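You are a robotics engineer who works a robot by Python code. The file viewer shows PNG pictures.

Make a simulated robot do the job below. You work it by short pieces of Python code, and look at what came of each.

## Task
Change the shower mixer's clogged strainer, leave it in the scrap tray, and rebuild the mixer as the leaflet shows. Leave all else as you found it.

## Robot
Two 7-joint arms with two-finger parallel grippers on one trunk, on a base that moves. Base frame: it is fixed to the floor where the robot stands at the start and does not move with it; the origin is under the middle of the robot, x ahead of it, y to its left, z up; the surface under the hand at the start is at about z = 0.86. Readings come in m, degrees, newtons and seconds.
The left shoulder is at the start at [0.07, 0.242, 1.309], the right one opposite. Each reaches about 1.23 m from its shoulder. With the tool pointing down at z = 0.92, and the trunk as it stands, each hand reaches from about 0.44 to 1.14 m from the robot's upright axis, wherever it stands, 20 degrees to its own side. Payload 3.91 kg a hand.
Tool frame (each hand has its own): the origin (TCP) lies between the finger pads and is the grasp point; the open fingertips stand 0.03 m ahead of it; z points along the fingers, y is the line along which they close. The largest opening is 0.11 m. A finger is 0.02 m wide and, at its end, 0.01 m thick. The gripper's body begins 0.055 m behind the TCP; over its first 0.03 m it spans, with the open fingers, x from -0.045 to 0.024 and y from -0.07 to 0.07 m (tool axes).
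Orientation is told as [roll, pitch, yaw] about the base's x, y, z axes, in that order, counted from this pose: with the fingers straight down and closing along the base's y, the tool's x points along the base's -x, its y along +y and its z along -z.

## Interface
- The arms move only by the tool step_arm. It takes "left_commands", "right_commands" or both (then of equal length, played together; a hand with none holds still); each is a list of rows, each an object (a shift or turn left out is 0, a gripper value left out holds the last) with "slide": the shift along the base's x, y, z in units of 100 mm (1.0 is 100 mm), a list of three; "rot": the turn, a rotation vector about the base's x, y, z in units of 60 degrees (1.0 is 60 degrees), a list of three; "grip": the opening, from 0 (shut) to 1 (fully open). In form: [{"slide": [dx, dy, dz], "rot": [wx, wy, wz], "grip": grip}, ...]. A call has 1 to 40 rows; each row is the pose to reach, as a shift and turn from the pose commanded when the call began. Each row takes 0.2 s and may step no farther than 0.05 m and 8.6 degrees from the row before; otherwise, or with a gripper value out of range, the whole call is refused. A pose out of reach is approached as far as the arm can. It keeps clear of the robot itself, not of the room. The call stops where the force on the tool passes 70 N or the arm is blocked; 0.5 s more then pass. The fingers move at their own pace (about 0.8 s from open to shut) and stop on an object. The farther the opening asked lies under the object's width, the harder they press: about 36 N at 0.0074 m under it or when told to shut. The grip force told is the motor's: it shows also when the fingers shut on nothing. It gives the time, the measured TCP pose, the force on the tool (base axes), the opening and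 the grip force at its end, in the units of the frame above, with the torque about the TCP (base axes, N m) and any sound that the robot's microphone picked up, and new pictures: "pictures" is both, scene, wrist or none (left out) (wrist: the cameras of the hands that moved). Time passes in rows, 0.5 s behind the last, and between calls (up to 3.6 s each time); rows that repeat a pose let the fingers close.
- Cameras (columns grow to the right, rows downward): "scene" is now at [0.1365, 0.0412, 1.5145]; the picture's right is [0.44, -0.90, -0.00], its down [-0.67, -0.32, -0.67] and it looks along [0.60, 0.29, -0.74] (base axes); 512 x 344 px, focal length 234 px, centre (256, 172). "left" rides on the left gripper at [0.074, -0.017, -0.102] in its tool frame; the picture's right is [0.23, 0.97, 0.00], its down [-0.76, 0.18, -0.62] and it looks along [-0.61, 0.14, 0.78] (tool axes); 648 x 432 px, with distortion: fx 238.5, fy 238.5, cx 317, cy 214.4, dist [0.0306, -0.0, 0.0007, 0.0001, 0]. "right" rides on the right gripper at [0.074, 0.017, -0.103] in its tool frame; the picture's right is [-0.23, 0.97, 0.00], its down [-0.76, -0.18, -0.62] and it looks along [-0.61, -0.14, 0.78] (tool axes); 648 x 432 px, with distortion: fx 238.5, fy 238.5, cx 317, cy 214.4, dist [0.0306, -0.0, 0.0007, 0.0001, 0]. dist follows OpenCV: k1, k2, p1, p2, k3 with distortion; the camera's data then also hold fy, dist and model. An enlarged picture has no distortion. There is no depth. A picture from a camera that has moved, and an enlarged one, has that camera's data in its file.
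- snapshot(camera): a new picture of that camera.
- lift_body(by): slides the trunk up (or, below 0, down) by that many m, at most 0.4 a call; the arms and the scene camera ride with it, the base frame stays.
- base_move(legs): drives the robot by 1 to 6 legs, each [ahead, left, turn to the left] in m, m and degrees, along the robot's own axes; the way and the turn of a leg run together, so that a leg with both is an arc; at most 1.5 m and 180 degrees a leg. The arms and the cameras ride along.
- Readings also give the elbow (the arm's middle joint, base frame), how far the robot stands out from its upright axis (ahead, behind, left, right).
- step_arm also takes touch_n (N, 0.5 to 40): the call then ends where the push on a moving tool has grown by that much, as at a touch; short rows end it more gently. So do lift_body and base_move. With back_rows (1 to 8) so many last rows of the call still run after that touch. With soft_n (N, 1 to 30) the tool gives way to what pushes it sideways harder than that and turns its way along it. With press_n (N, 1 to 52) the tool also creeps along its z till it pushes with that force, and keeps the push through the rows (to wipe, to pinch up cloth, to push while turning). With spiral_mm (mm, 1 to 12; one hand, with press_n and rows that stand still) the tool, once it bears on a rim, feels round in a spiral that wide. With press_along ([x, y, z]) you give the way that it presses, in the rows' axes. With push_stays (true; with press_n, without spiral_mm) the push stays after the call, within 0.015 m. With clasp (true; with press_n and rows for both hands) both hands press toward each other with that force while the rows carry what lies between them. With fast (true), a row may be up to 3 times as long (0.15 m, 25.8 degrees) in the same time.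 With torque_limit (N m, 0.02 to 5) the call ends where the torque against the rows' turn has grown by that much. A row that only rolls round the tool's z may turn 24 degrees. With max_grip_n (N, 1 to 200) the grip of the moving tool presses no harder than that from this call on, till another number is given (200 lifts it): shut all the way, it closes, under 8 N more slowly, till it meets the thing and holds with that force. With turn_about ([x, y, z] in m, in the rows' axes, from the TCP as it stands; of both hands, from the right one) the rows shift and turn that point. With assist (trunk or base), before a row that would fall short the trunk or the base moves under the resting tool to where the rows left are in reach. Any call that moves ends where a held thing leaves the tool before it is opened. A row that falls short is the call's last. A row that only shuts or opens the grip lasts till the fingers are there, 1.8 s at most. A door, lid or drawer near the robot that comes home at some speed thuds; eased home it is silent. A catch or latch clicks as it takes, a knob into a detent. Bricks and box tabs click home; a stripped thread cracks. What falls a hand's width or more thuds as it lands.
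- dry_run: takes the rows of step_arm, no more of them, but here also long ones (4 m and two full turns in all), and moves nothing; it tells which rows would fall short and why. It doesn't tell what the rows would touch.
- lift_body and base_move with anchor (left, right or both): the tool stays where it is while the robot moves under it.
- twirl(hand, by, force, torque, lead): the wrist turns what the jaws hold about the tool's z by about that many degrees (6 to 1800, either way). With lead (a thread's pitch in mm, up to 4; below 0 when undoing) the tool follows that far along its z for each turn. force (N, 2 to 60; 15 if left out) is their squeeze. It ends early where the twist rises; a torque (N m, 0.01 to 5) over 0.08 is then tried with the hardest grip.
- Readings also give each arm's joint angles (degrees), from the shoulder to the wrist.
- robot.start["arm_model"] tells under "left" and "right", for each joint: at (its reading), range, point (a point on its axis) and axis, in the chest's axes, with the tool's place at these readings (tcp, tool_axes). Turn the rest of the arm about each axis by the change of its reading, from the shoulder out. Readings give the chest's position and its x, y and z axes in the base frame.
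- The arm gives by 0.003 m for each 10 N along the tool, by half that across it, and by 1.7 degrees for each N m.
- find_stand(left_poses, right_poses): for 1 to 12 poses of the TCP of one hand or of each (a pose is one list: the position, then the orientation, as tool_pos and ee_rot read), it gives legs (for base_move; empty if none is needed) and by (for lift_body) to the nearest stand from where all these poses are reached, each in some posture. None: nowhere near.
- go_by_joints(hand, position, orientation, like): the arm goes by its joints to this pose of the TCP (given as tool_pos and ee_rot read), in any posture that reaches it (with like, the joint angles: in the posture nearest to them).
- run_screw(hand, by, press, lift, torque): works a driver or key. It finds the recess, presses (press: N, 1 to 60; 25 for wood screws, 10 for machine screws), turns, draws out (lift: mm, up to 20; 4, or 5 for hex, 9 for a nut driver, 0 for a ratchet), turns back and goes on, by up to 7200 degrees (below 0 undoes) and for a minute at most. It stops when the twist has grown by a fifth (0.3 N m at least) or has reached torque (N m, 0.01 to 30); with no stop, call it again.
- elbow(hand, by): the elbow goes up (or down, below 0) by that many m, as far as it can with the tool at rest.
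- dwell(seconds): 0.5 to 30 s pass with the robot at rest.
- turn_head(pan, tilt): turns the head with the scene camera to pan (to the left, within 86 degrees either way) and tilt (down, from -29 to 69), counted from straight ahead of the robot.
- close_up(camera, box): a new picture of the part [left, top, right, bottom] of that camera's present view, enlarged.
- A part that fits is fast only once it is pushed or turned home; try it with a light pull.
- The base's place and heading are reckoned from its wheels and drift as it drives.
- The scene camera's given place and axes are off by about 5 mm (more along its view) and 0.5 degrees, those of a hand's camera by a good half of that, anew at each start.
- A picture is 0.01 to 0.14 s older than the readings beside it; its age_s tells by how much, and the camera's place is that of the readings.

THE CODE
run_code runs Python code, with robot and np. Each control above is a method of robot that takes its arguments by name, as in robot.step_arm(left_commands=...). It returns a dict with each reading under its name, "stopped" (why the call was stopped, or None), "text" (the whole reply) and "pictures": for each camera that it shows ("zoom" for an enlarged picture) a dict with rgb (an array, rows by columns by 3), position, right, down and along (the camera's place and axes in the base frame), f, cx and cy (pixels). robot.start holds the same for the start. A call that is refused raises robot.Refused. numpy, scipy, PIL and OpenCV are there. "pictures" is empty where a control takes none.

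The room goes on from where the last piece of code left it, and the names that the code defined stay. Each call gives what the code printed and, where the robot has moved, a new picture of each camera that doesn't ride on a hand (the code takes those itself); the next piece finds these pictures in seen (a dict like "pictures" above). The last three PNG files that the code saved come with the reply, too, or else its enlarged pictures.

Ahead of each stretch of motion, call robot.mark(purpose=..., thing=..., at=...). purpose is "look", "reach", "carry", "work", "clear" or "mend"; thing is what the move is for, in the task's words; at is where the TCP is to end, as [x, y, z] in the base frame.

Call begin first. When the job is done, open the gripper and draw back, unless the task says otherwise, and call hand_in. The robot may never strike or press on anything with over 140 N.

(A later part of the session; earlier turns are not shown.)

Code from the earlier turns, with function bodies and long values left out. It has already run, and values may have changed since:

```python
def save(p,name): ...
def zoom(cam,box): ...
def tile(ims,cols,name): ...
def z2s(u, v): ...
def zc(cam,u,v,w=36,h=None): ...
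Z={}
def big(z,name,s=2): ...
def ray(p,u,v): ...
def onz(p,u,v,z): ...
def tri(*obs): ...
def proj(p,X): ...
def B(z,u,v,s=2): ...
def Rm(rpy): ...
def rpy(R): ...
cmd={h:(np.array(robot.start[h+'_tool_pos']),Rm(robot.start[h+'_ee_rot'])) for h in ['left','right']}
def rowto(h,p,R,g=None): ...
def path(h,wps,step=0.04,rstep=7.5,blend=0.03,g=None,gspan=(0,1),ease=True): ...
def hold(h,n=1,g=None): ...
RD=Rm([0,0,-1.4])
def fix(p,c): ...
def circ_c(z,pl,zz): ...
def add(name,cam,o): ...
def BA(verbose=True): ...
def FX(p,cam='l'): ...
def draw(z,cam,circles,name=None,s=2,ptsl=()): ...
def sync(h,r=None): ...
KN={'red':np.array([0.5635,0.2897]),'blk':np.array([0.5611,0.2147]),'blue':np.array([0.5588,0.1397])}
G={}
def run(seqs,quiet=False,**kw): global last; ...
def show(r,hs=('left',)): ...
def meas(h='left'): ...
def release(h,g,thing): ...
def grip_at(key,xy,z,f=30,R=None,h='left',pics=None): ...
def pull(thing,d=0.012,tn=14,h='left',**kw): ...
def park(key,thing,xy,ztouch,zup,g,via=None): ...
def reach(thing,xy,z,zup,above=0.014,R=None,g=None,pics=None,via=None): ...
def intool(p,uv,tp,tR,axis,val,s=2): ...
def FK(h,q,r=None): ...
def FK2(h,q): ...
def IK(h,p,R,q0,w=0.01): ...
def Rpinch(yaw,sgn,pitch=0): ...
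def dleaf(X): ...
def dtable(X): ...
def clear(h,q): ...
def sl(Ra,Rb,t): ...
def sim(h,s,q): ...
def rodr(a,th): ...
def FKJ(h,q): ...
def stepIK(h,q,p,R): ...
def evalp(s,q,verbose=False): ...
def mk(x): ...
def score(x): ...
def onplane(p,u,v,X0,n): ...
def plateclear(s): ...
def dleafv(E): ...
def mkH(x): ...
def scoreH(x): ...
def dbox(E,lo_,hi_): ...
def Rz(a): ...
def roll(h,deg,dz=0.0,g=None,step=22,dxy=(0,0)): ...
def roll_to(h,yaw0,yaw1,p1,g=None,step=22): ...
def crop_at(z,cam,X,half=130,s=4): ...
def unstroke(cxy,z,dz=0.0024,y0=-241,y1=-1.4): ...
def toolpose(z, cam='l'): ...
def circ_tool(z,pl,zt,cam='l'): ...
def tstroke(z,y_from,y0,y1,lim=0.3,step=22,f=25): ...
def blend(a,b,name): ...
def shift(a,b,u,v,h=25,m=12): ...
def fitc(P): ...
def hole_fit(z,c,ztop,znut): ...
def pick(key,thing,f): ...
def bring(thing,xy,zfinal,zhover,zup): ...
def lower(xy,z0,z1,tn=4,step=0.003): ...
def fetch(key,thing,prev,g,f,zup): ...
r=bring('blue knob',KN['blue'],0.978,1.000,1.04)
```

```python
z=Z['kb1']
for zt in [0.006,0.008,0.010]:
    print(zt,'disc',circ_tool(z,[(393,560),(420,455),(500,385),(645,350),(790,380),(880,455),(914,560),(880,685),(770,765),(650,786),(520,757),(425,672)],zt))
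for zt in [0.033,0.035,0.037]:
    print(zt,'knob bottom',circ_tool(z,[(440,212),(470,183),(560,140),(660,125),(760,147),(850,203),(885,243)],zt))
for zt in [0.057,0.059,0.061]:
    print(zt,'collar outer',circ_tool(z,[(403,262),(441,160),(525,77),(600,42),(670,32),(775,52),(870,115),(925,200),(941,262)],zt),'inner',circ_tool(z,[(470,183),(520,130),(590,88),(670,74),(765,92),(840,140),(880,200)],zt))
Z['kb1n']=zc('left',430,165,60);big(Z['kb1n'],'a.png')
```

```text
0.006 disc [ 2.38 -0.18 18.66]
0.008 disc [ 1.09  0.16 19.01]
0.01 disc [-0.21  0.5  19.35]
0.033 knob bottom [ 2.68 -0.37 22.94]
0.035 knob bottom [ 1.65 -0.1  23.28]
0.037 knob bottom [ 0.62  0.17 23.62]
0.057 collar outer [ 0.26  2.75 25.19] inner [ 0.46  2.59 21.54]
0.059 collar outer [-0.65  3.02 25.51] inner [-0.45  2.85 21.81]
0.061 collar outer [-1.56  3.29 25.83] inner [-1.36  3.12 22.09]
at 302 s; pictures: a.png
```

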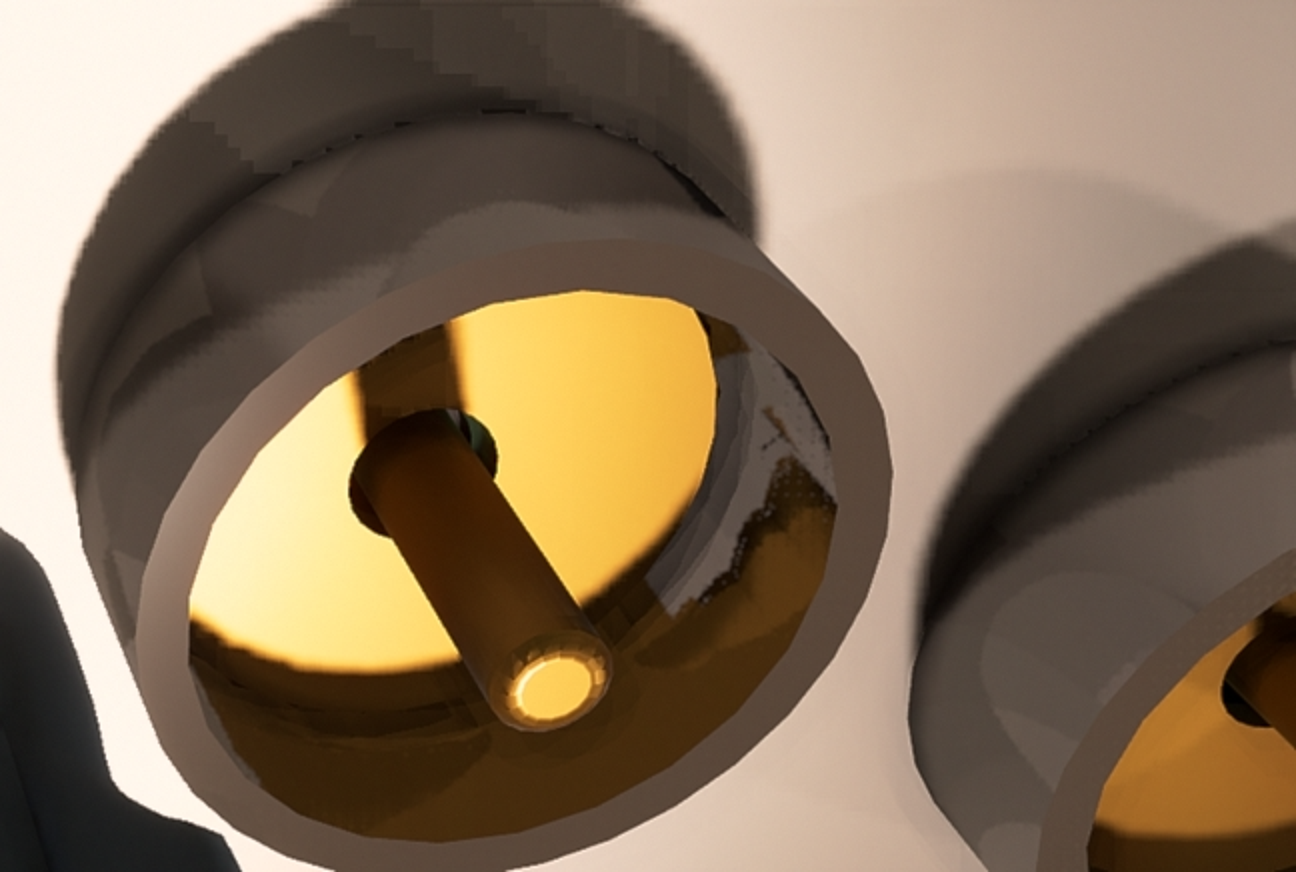

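```python
z=Z['kb1n'];tp_,tR_=toolpose(z)
a=intool(FX(z),(423,473),tp_,tR_,2,0.0727);b=intool(FX(z),(555,688),tp_,tR_,2,0.043);print(a*1000,b*1000)
r=lower(KN['blue']+[0.0013,0.0008],0.997,0.974,tn=6)
Z['kb2']=zc('left',320,175,85);big(Z['kb2'],'a.png');big(zc('scene',275,183,36),'b.png')
```

```text
[-0.2823 74.5703 72.7   ] [-0.3784 74.2893 43.    ]
left pos [0.5595, 0.14, 0.9793] err [-0.6 -0.5  0. ] rot [-0.1, -0.1, -1.6] F [-0.3, -2.9, -1.7] T [-0.16, 0.0, 0.01] gap 0.0462 gf 28.4
   t 303.9 stopped: stopped in row 9 (left hand): the force on the tool changed by as much as was asked; the commanded pose now li | heard: snap
at 304 s; pictures: scene, a.png, b.png
```

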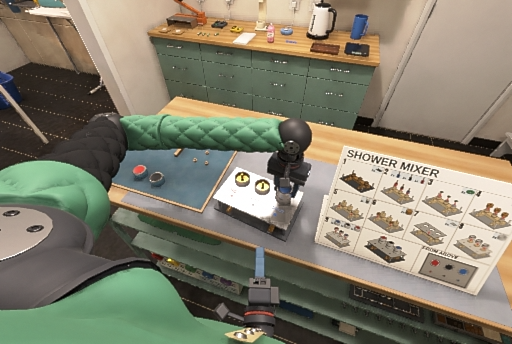

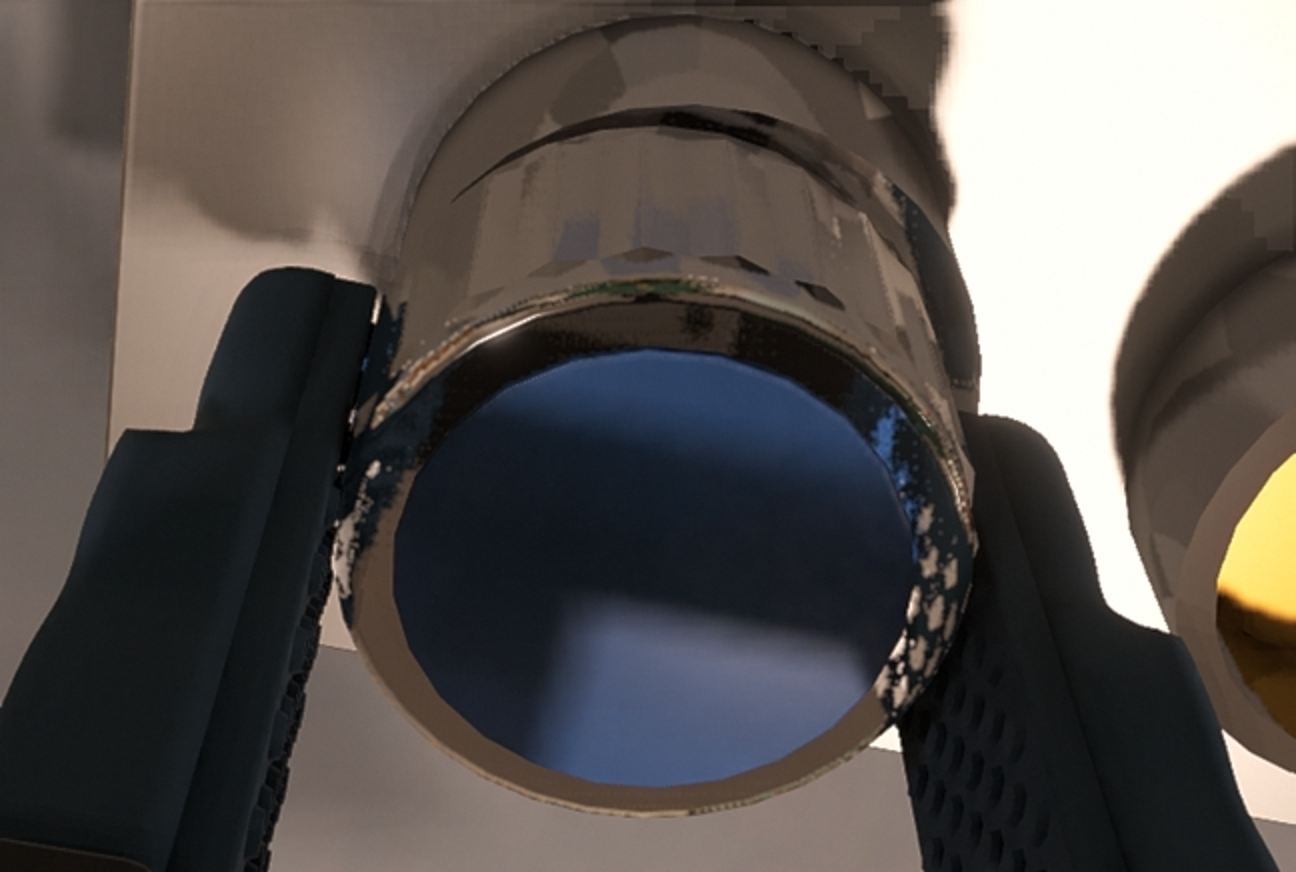

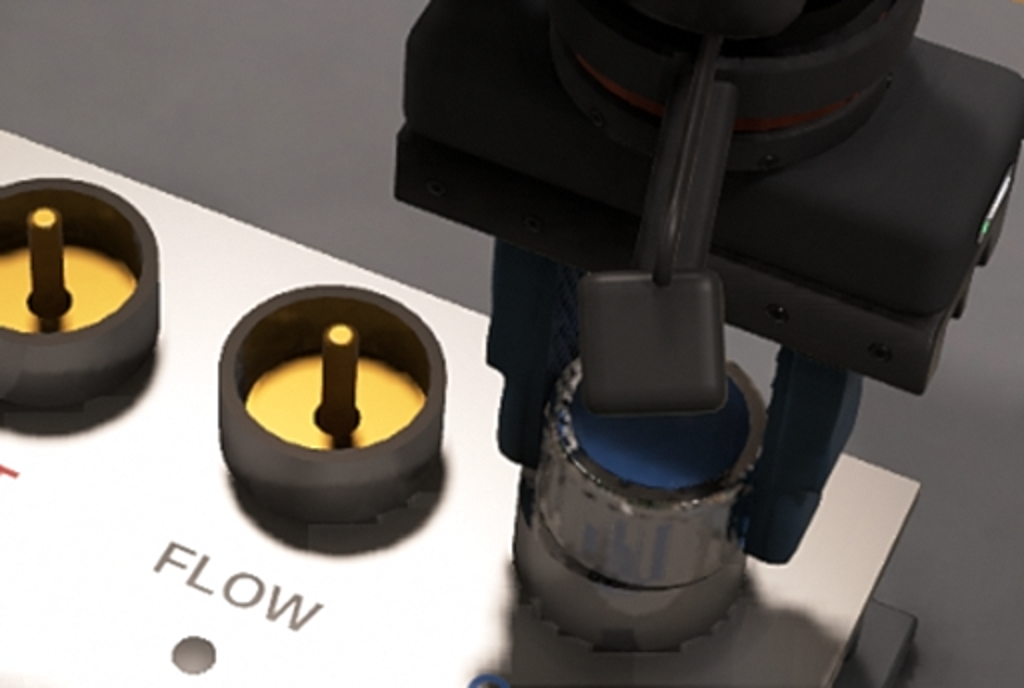

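```python
z=Z['kb2']
for zt in [0.056,0.058,0.060]:
    print(zt,'collar bottom',circ_tool(z,[(403,245),(440,140),(520,60),(600,25),(680,15),(790,40),(870,90),(940,190)],zt))
for zt in [0.036,0.038,0.040]:
    print(zt,'collar top',circ_tool(z,[(452,202),(520,150),(600,115),(690,105),(780,120),(890,180),(950,260),(980,360)],zt))
print('knob bottom',circ_tool(z,[(452,202),(560,140),(660,125),(760,147),(850,203),(885,243)],0.0355))
Sx=FX(seen['scene'],'s')
hs=[zc('scene',*proj(Sx,[*KN[k],0.935]),w=14) for k in ['red','blk','blue']]
tile(hs,3,'a.png')
```

```text
0.056 collar bottom [ 1.77  2.72 25.55]
0.058 collar bottom [ 0.87  2.99 25.88]
0.06 collar bottom [-0.03  3.26 26.2 ]
0.036 collar top [ 1.4   2.62 25.31]
0.038 collar top [ 0.37  2.92 25.68]
0.04 collar top [-0.66  3.23 26.04]
knob bottom [ 1.64  0.03 23.13]
at 304 s; pictures: a.png
```

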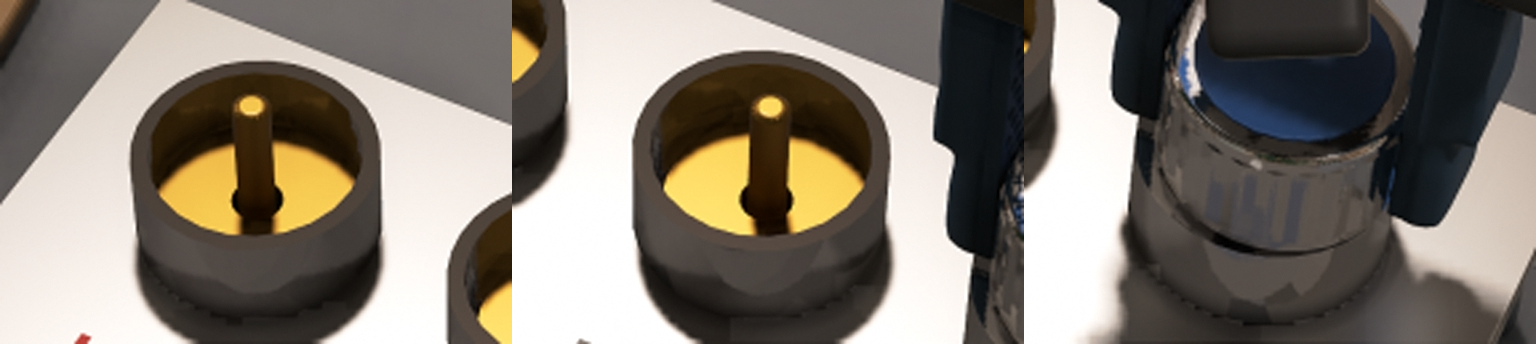

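```python
z=Z['kb1n']
for zt in [0.057,0.059,0.061]:
    print('mid collar',zt,circ_tool(z,[(190,610),(212,525),(270,440),(355,372),(480,308),(585,290),(700,310),(790,375),(835,500),(820,600),(760,700),(660,780),(545,828),(435,842),(330,830),(245,775),(190,670)],zt))
pk=cmd['left'][0].copy()
robot.mark(purpose='mend',thing='cold collar',at=[float(pk[0]),float(pk[1]),0.956])
r=run({'left':hold('left',1,0.066)},quiet=True)
p=np.array([pk[0],pk[1]-0.0004,0.957])
s=path('left',[(p,RD)],step=0.012,ease=False)
r=run({'left':s+[(p,RD,0.0)]},max_grip_n=8)
Z['kb3']=zc('left',320,175,100);big(Z['kb3'],'a.png')
Sx=FX(seen['scene'],'s');big(zc('scene',*proj(Sx,[*KN['blue'],0.935]),w=14),'b.png')
```

```text
mid collar 0.057 [-0.76 76.1  21.99]
mid collar 0.059 [-1.68 77.29 22.26]
mid collar 0.061 [-2.6  78.48 22.54]
left pos [0.5586, 0.1401, 0.958] err [-1.5  0.   1. ] rot [0.1, -0.1, -1.6] F [0.7, -0.9, 0.8] T [0.02, 0.02, 0.0] gap 0.051 gf 9.2
   t 306.8 stopped:  |
at 307 s; pictures: scene, a.png, b.png
```

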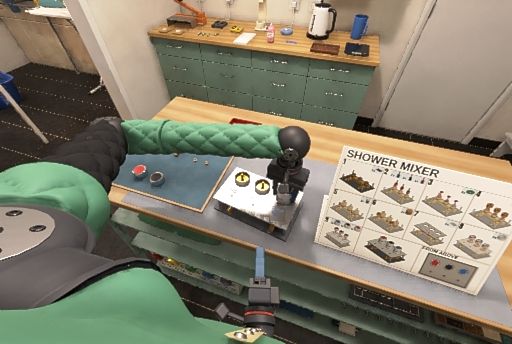

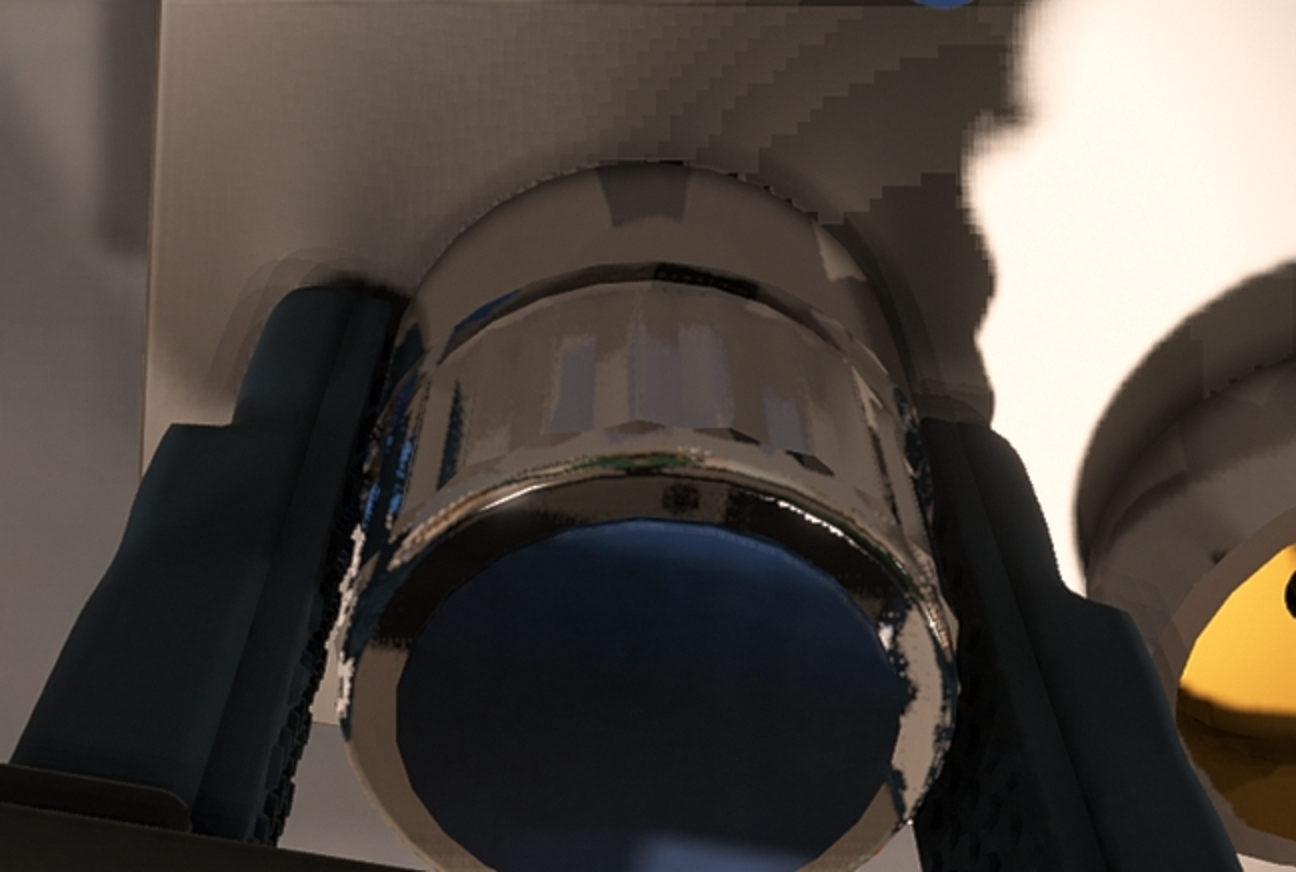

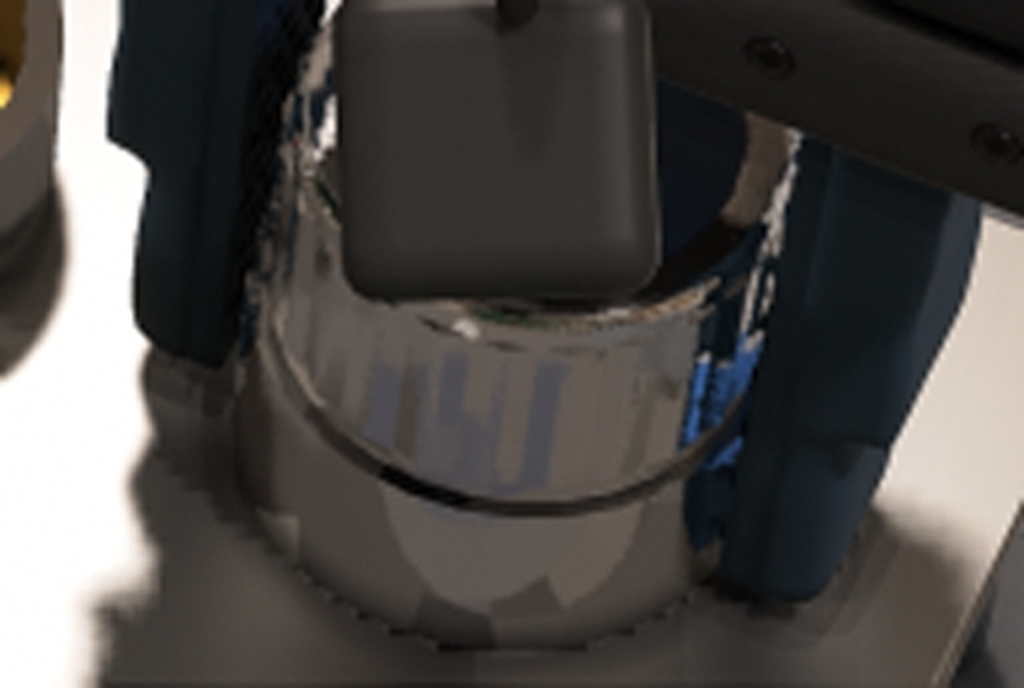

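```python
release('left',0.066,'cold collar')
Z['kb4']=zc('left',320,175,100);blend(Z['kb3'],Z['kb4'],'c.png')
def fetch2(key,thing,f,zup):
    pc=G[key]['parkcmd'];p=cmd['left'][0]
    robot.mark(purpose='reach',thing=thing,at=[float(v) for v in pc])
    mid=[(p[0]+pc[0])/2,max(0.40,(p[1]+pc[1])/2),zup-0.005]
    s=path('left',[([p[0],p[1],zup],RD),(mid,RD),(pc+[0,0,0.075],RD),(pc+[0,0,0.014],RD)],blend=0.02)
    s+=[(pc+[0,0,0.005],RD,None),(pc.copy(),RD,None),(pc.copy(),RD,0.0)]
    return run({'left':s},max_grip_n=f)
r=fetch2('blk','black knob',30,1.04)
assert 0.044<r['left_finger_gap']<0.049
Z['chk1']=zc('scene',265,185,36);big(Z['chk1'],'b.png')
r=bring('black knob',KN['blk']+[0.0005,0.0003],0.978,1.000,1.04)
Z['kk1']=zc('left',320,175,85);Z['kk1n']=zc('left',430,165,60);tile([Z['kk1'],Z['kk1n']],2,'a.png');big(Z['kk1'],'a.png')
```

```text
left pos [0.4692, 0.5904, 0.8998] err [-0.8  0.4 -0.1] rot [-0.1, -0.2, -1.7] F [0.6, 0.7, -0.5] T [0.01, -0.02, 0.03] gap 0.0464 gf 27.8
   t 312.7 stopped:  | 
left pos [0.5617, 0.2141, 0.9997] err [ 0.1 -0.9 -0.3] rot [-0.1, -0.2, -1.7] F [-0.5, 0.5, 0.0] T [0.01, -0.03, 0.02] gap 0.0464 gf 27.8
   t 316.4 stopped:  |
at 316 s; pictures: scene, c.png, b.png, a.png
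```

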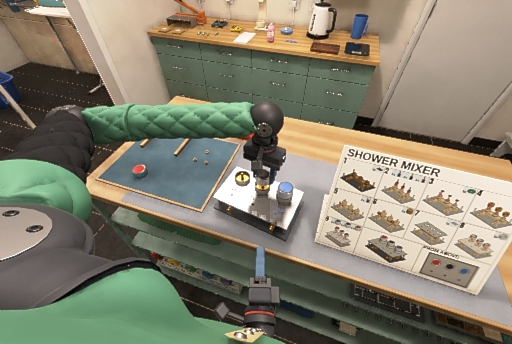

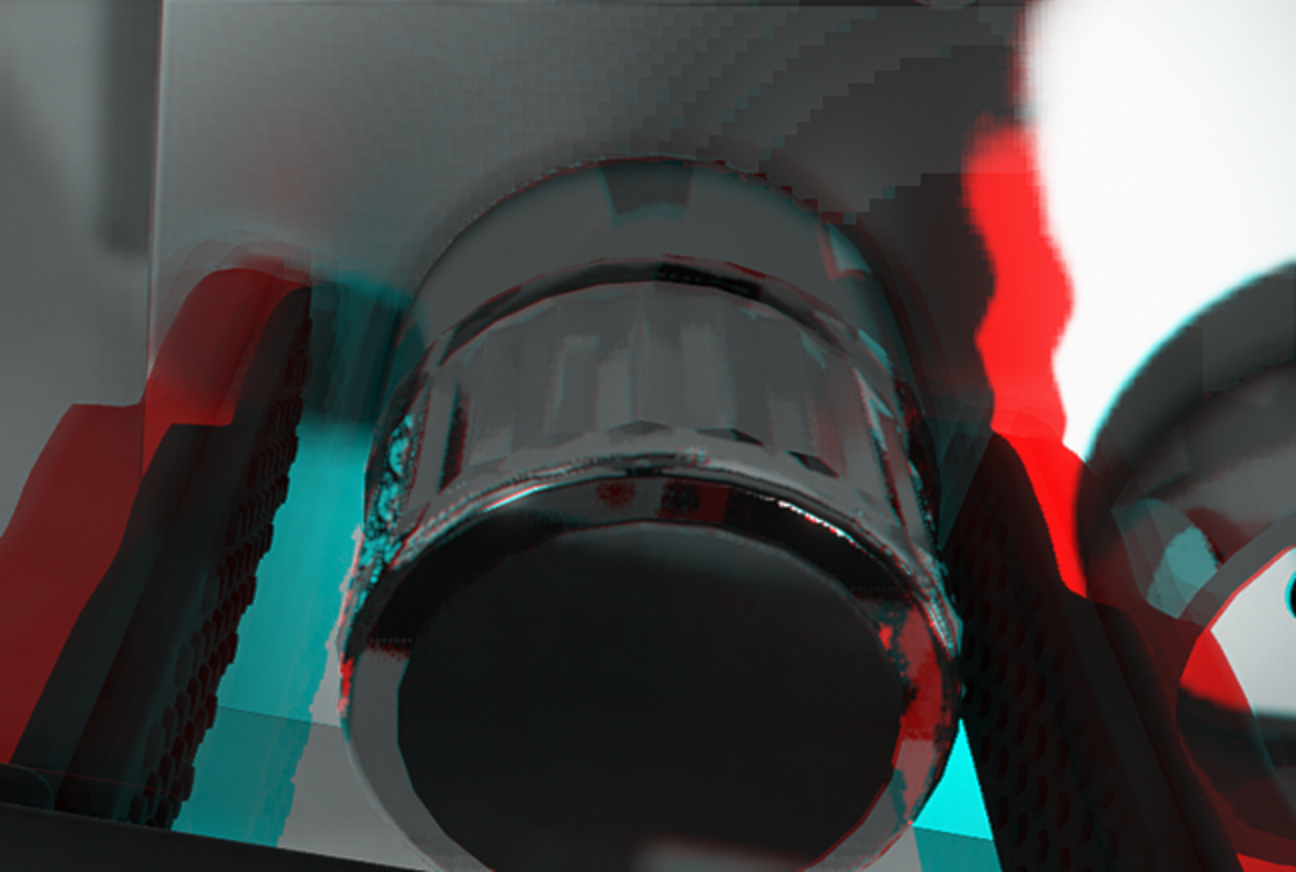

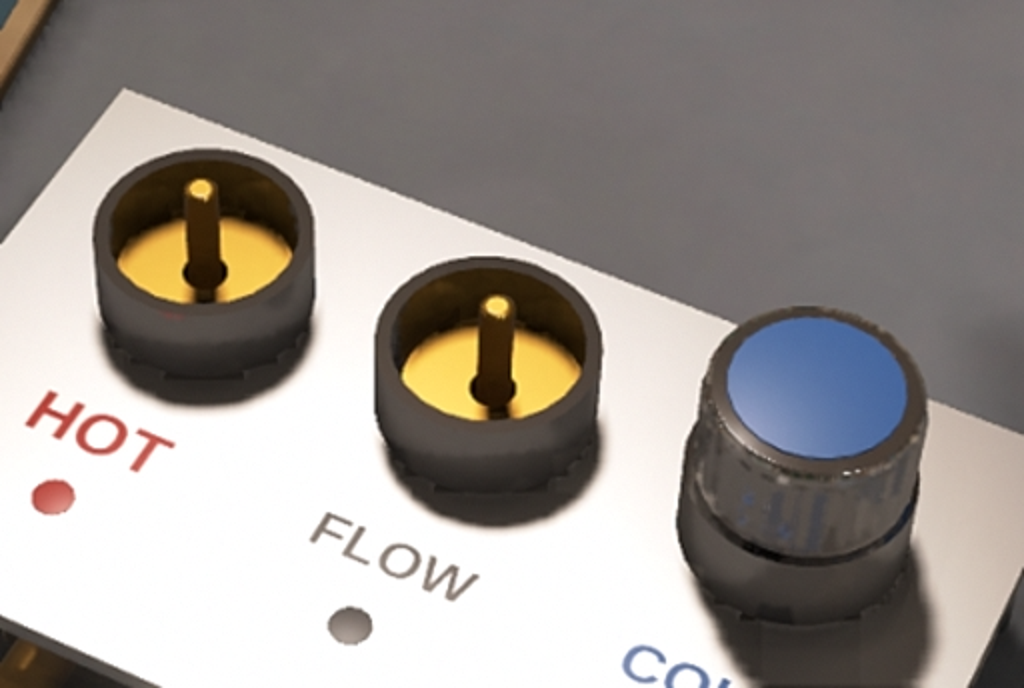

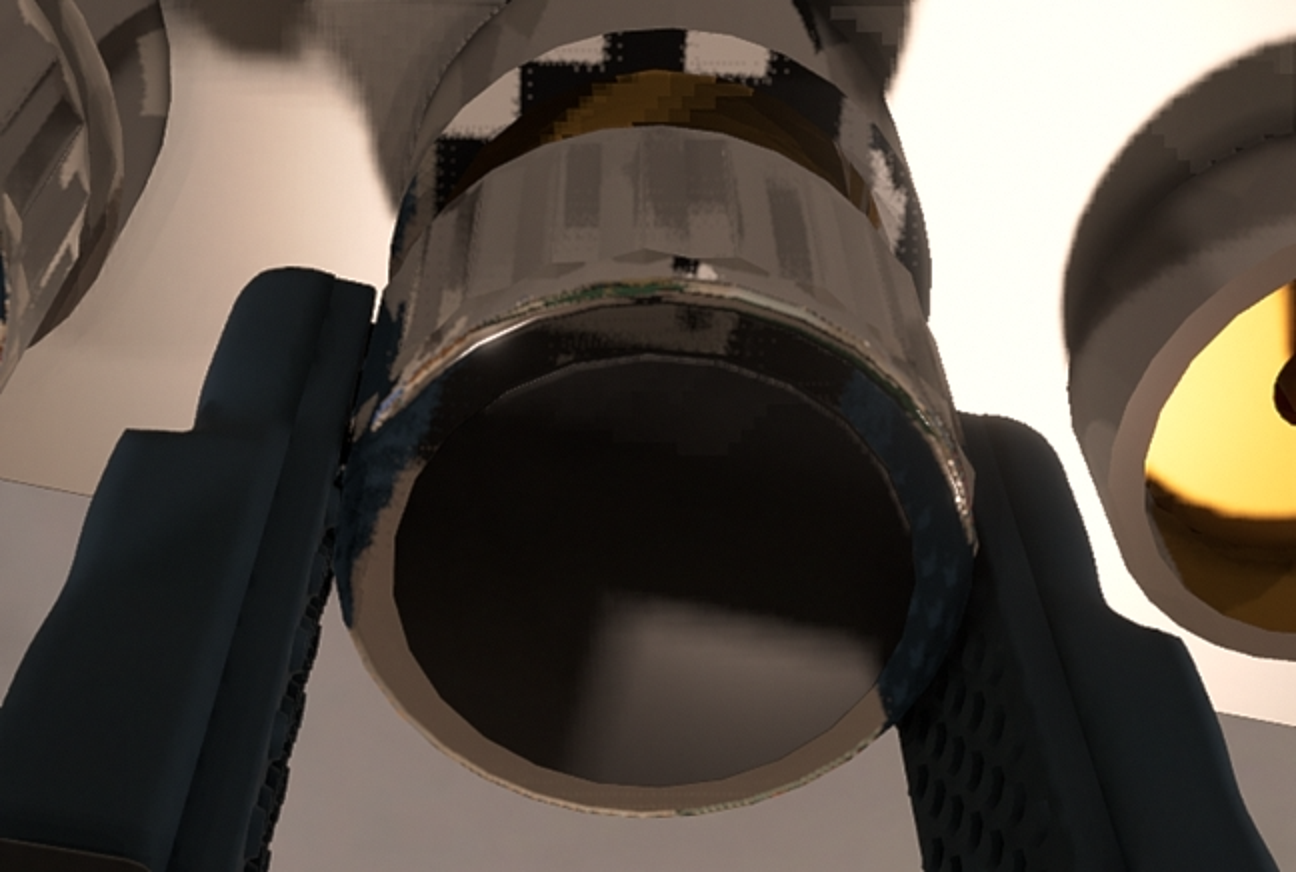

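```python
r=lower(cmd['left'][0][:2]+[0.0005,0.0002],0.997,0.973,tn=6)
Z['kk2']=zc('left',320,175,85);big(Z['kk2'],'a.png');big(zc('scene',265,183,36),'b.png')
```

```text
left pos [0.5624, 0.2143, 0.9804] err [ 0.3 -0.9  0. ] rot [-0.2, -0.4, -1.6] F [3.5, -1.7, 0.4] T [0.04, -0.1, -0.05] gap 0.0464 gf 27.8
   t 318.9 stopped: stopped in row 10 (left hand): the force on the tool changed by as much as was asked; the commanded pose now l | heard: snap
at 319 s; pictures: scene, a.png, b.png
```

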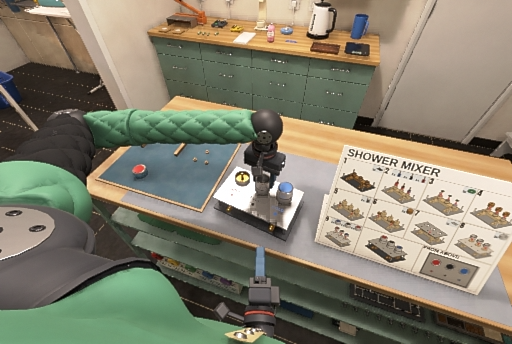

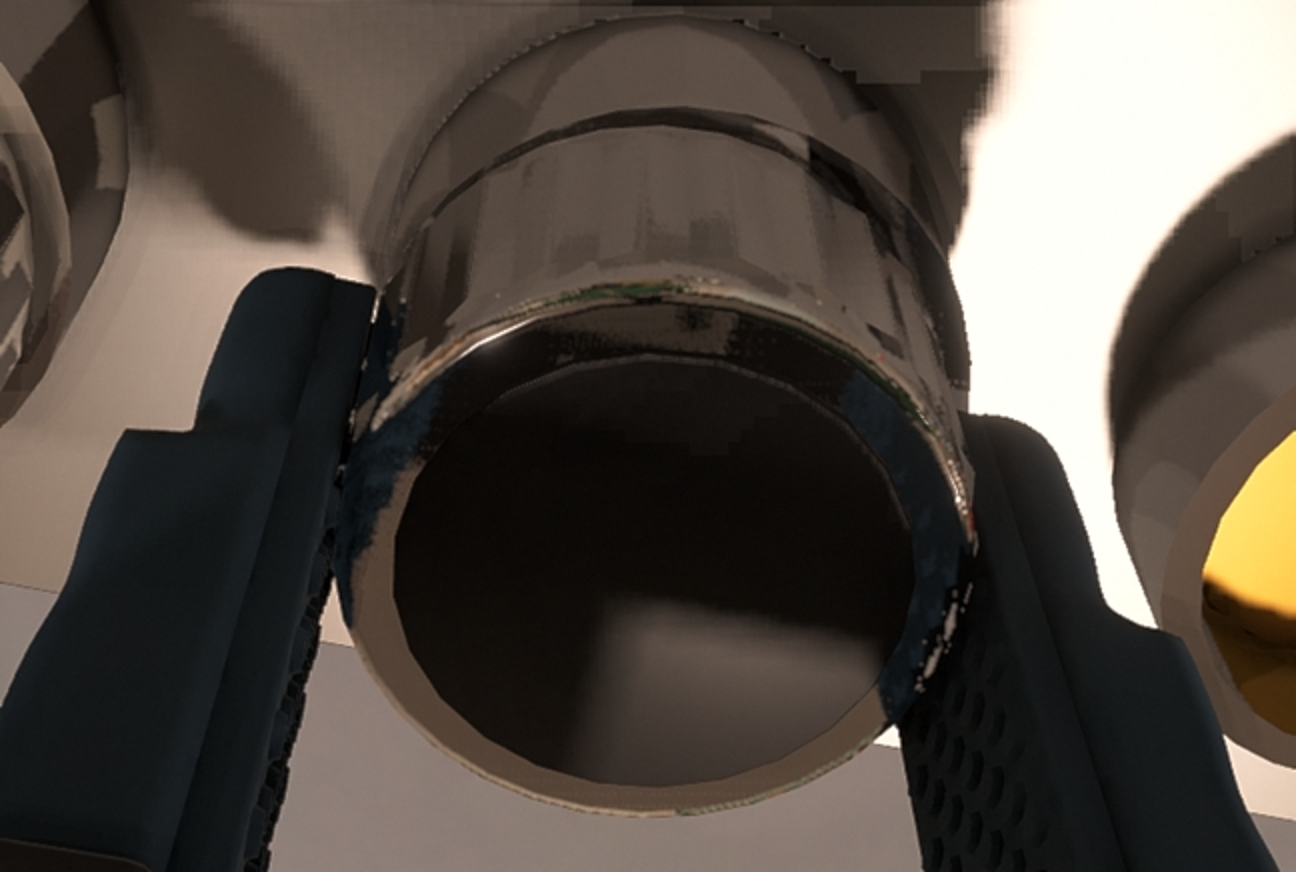

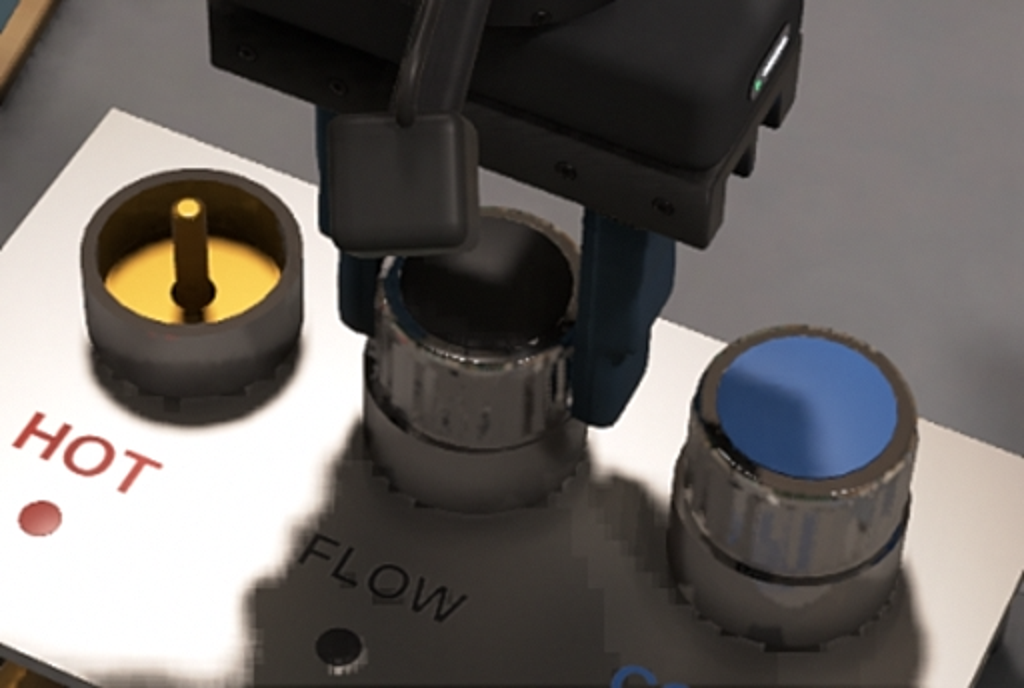

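```python
pk=cmd['left'][0].copy()
robot.mark(purpose='mend',thing='flow collar',at=[float(pk[0]),float(pk[1]),0.958])
r=run({'left':hold('left',1,0.063)},quiet=True)
p=np.array([pk[0],pk[1]-0.0004,0.958])
r=run({'left':path('left',[(p,RD)],step=0.012,ease=False)+[(p,RD,0.0)]},max_grip_n=8)
Z['kk3']=zc('left',320,175,100);big(Z['kk3'],'c.png')
release('left',0.063,'flow collar')
r=fetch2('red','red knob',30,1.04)
assert 0.044<r['left_finger_gap']<0.049
Z['chk2']=zc('scene',265,185,36);big(Z['chk2'],'b.png')
r=bring('red knob',KN['red']+[0.001,0.0003],0.978,1.000,1.04)
Z['kr1']=zc('left',320,175,85);big(Z['kr1'],'a.png')
```

```text
left pos [0.562, 0.2144, 0.9567] err [-0.1 -0.4 -1.3] rot [0.0, 0.0, -1.7] F [-0.6, 0.7, 2.2] T [0.01, 0.05, 0.0] gap 0.0511 gf 9.1
   t 321.9 stopped:  | 
left pos [0.4698, 0.6705, 0.8977] err [-0.2  0.5 -1. ] rot [-0.1, 0.0, -1.7] F [0.8, -1.9, 2.1] T [0.04, -0.01, -0.01] gap 0.0461 gf 28.3
   t 327.7 stopped:  | 
left pos [0.5642, 0.2886, 0.9993] err [-0.3 -1.4 -0.7] rot [0.0, 0.0, -1.7] F [-0.2, 0.0, 0.3] T [0.0, -0.03, -0.01] gap 0.0461 gf 28.1
   t 331.4 stopped:  |
at 331 s; pictures: scene, c.png, b.png, a.png
```

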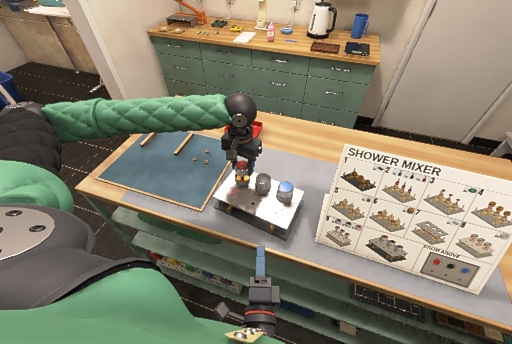

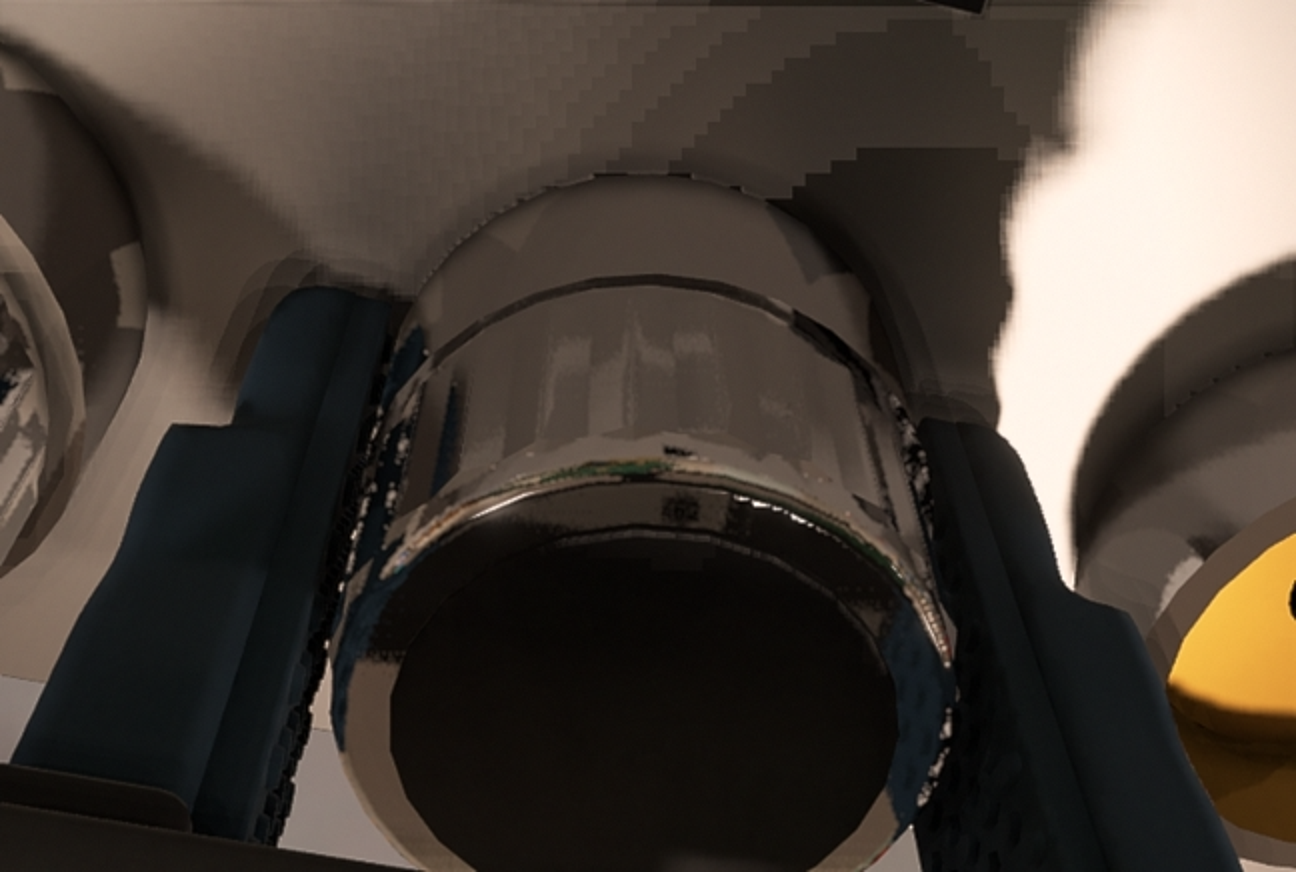

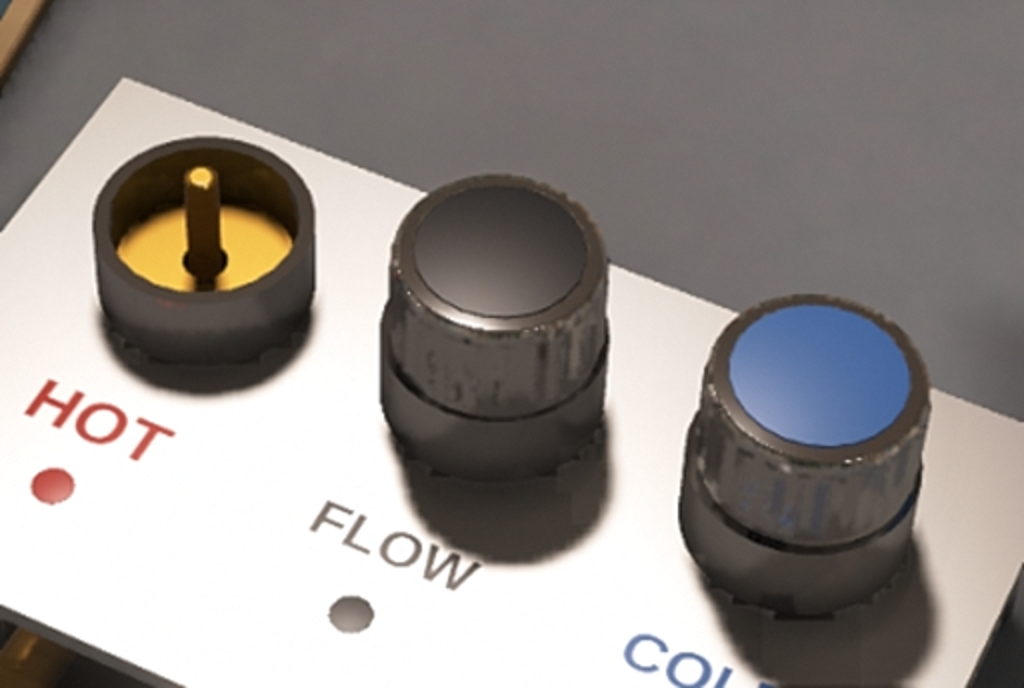

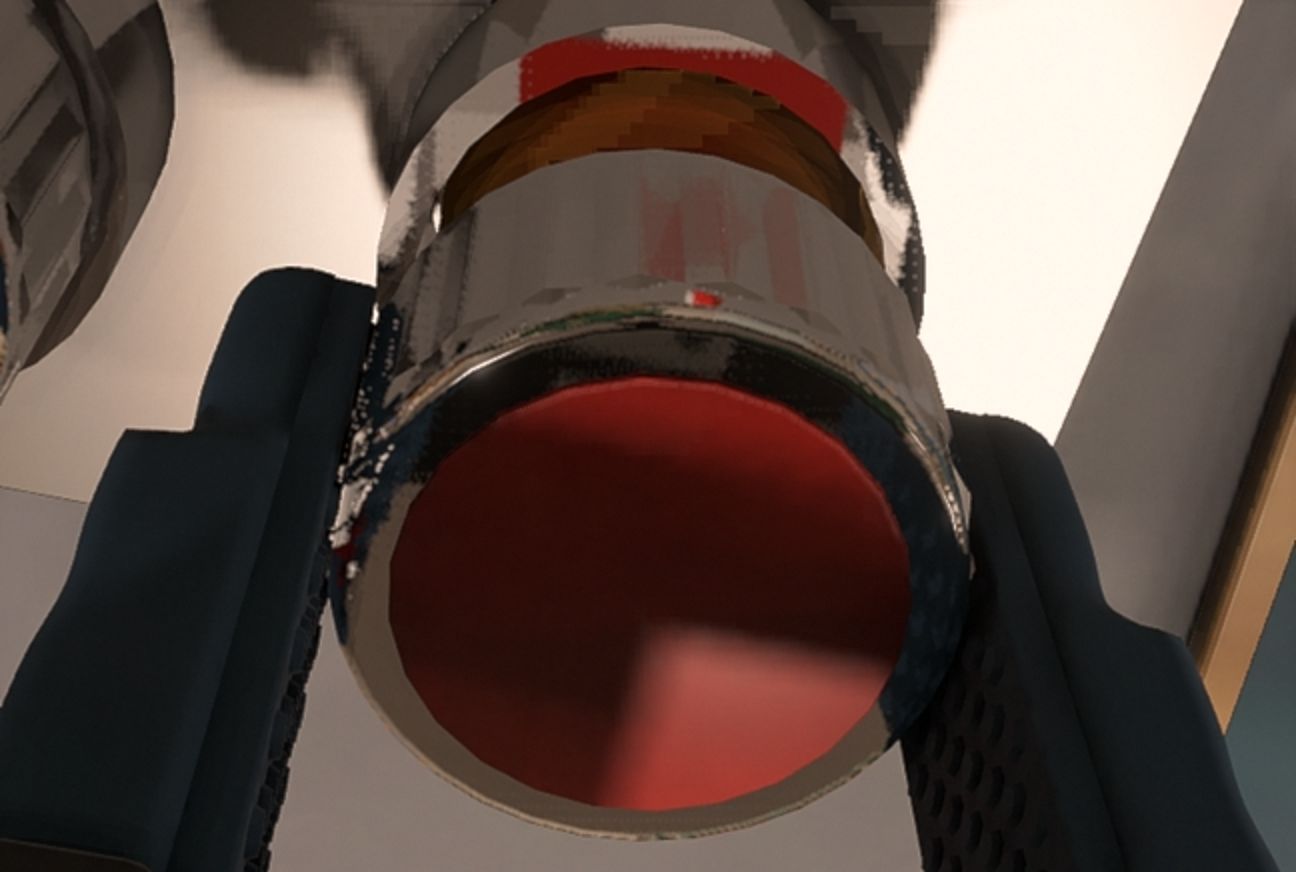

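```python
r=lower(cmd['left'][0][:2]+[-0.0012,0.0008],0.997,0.972,tn=6)
Z['kr2']=zc('left',320,175,85);big(Z['kr2'],'a.png');big(zc('scene',260,183,36),'b.png')
```

```text
left pos [0.5634, 0.2903, 0.978] err [ 0.1 -0.5  0. ] rot [-0.1, 0.0, -1.7] F [-0.2, -3.4, 0.9] T [-0.05, -0.02, 0.04] gap 0.0461 gf 27.9
   t 333.9 stopped: stopped in row 10 (left hand): the force on the tool changed by as much as was asked; the commanded pose now l | heard: snap
at 334 s; pictures: scene, a.png, b.png
```

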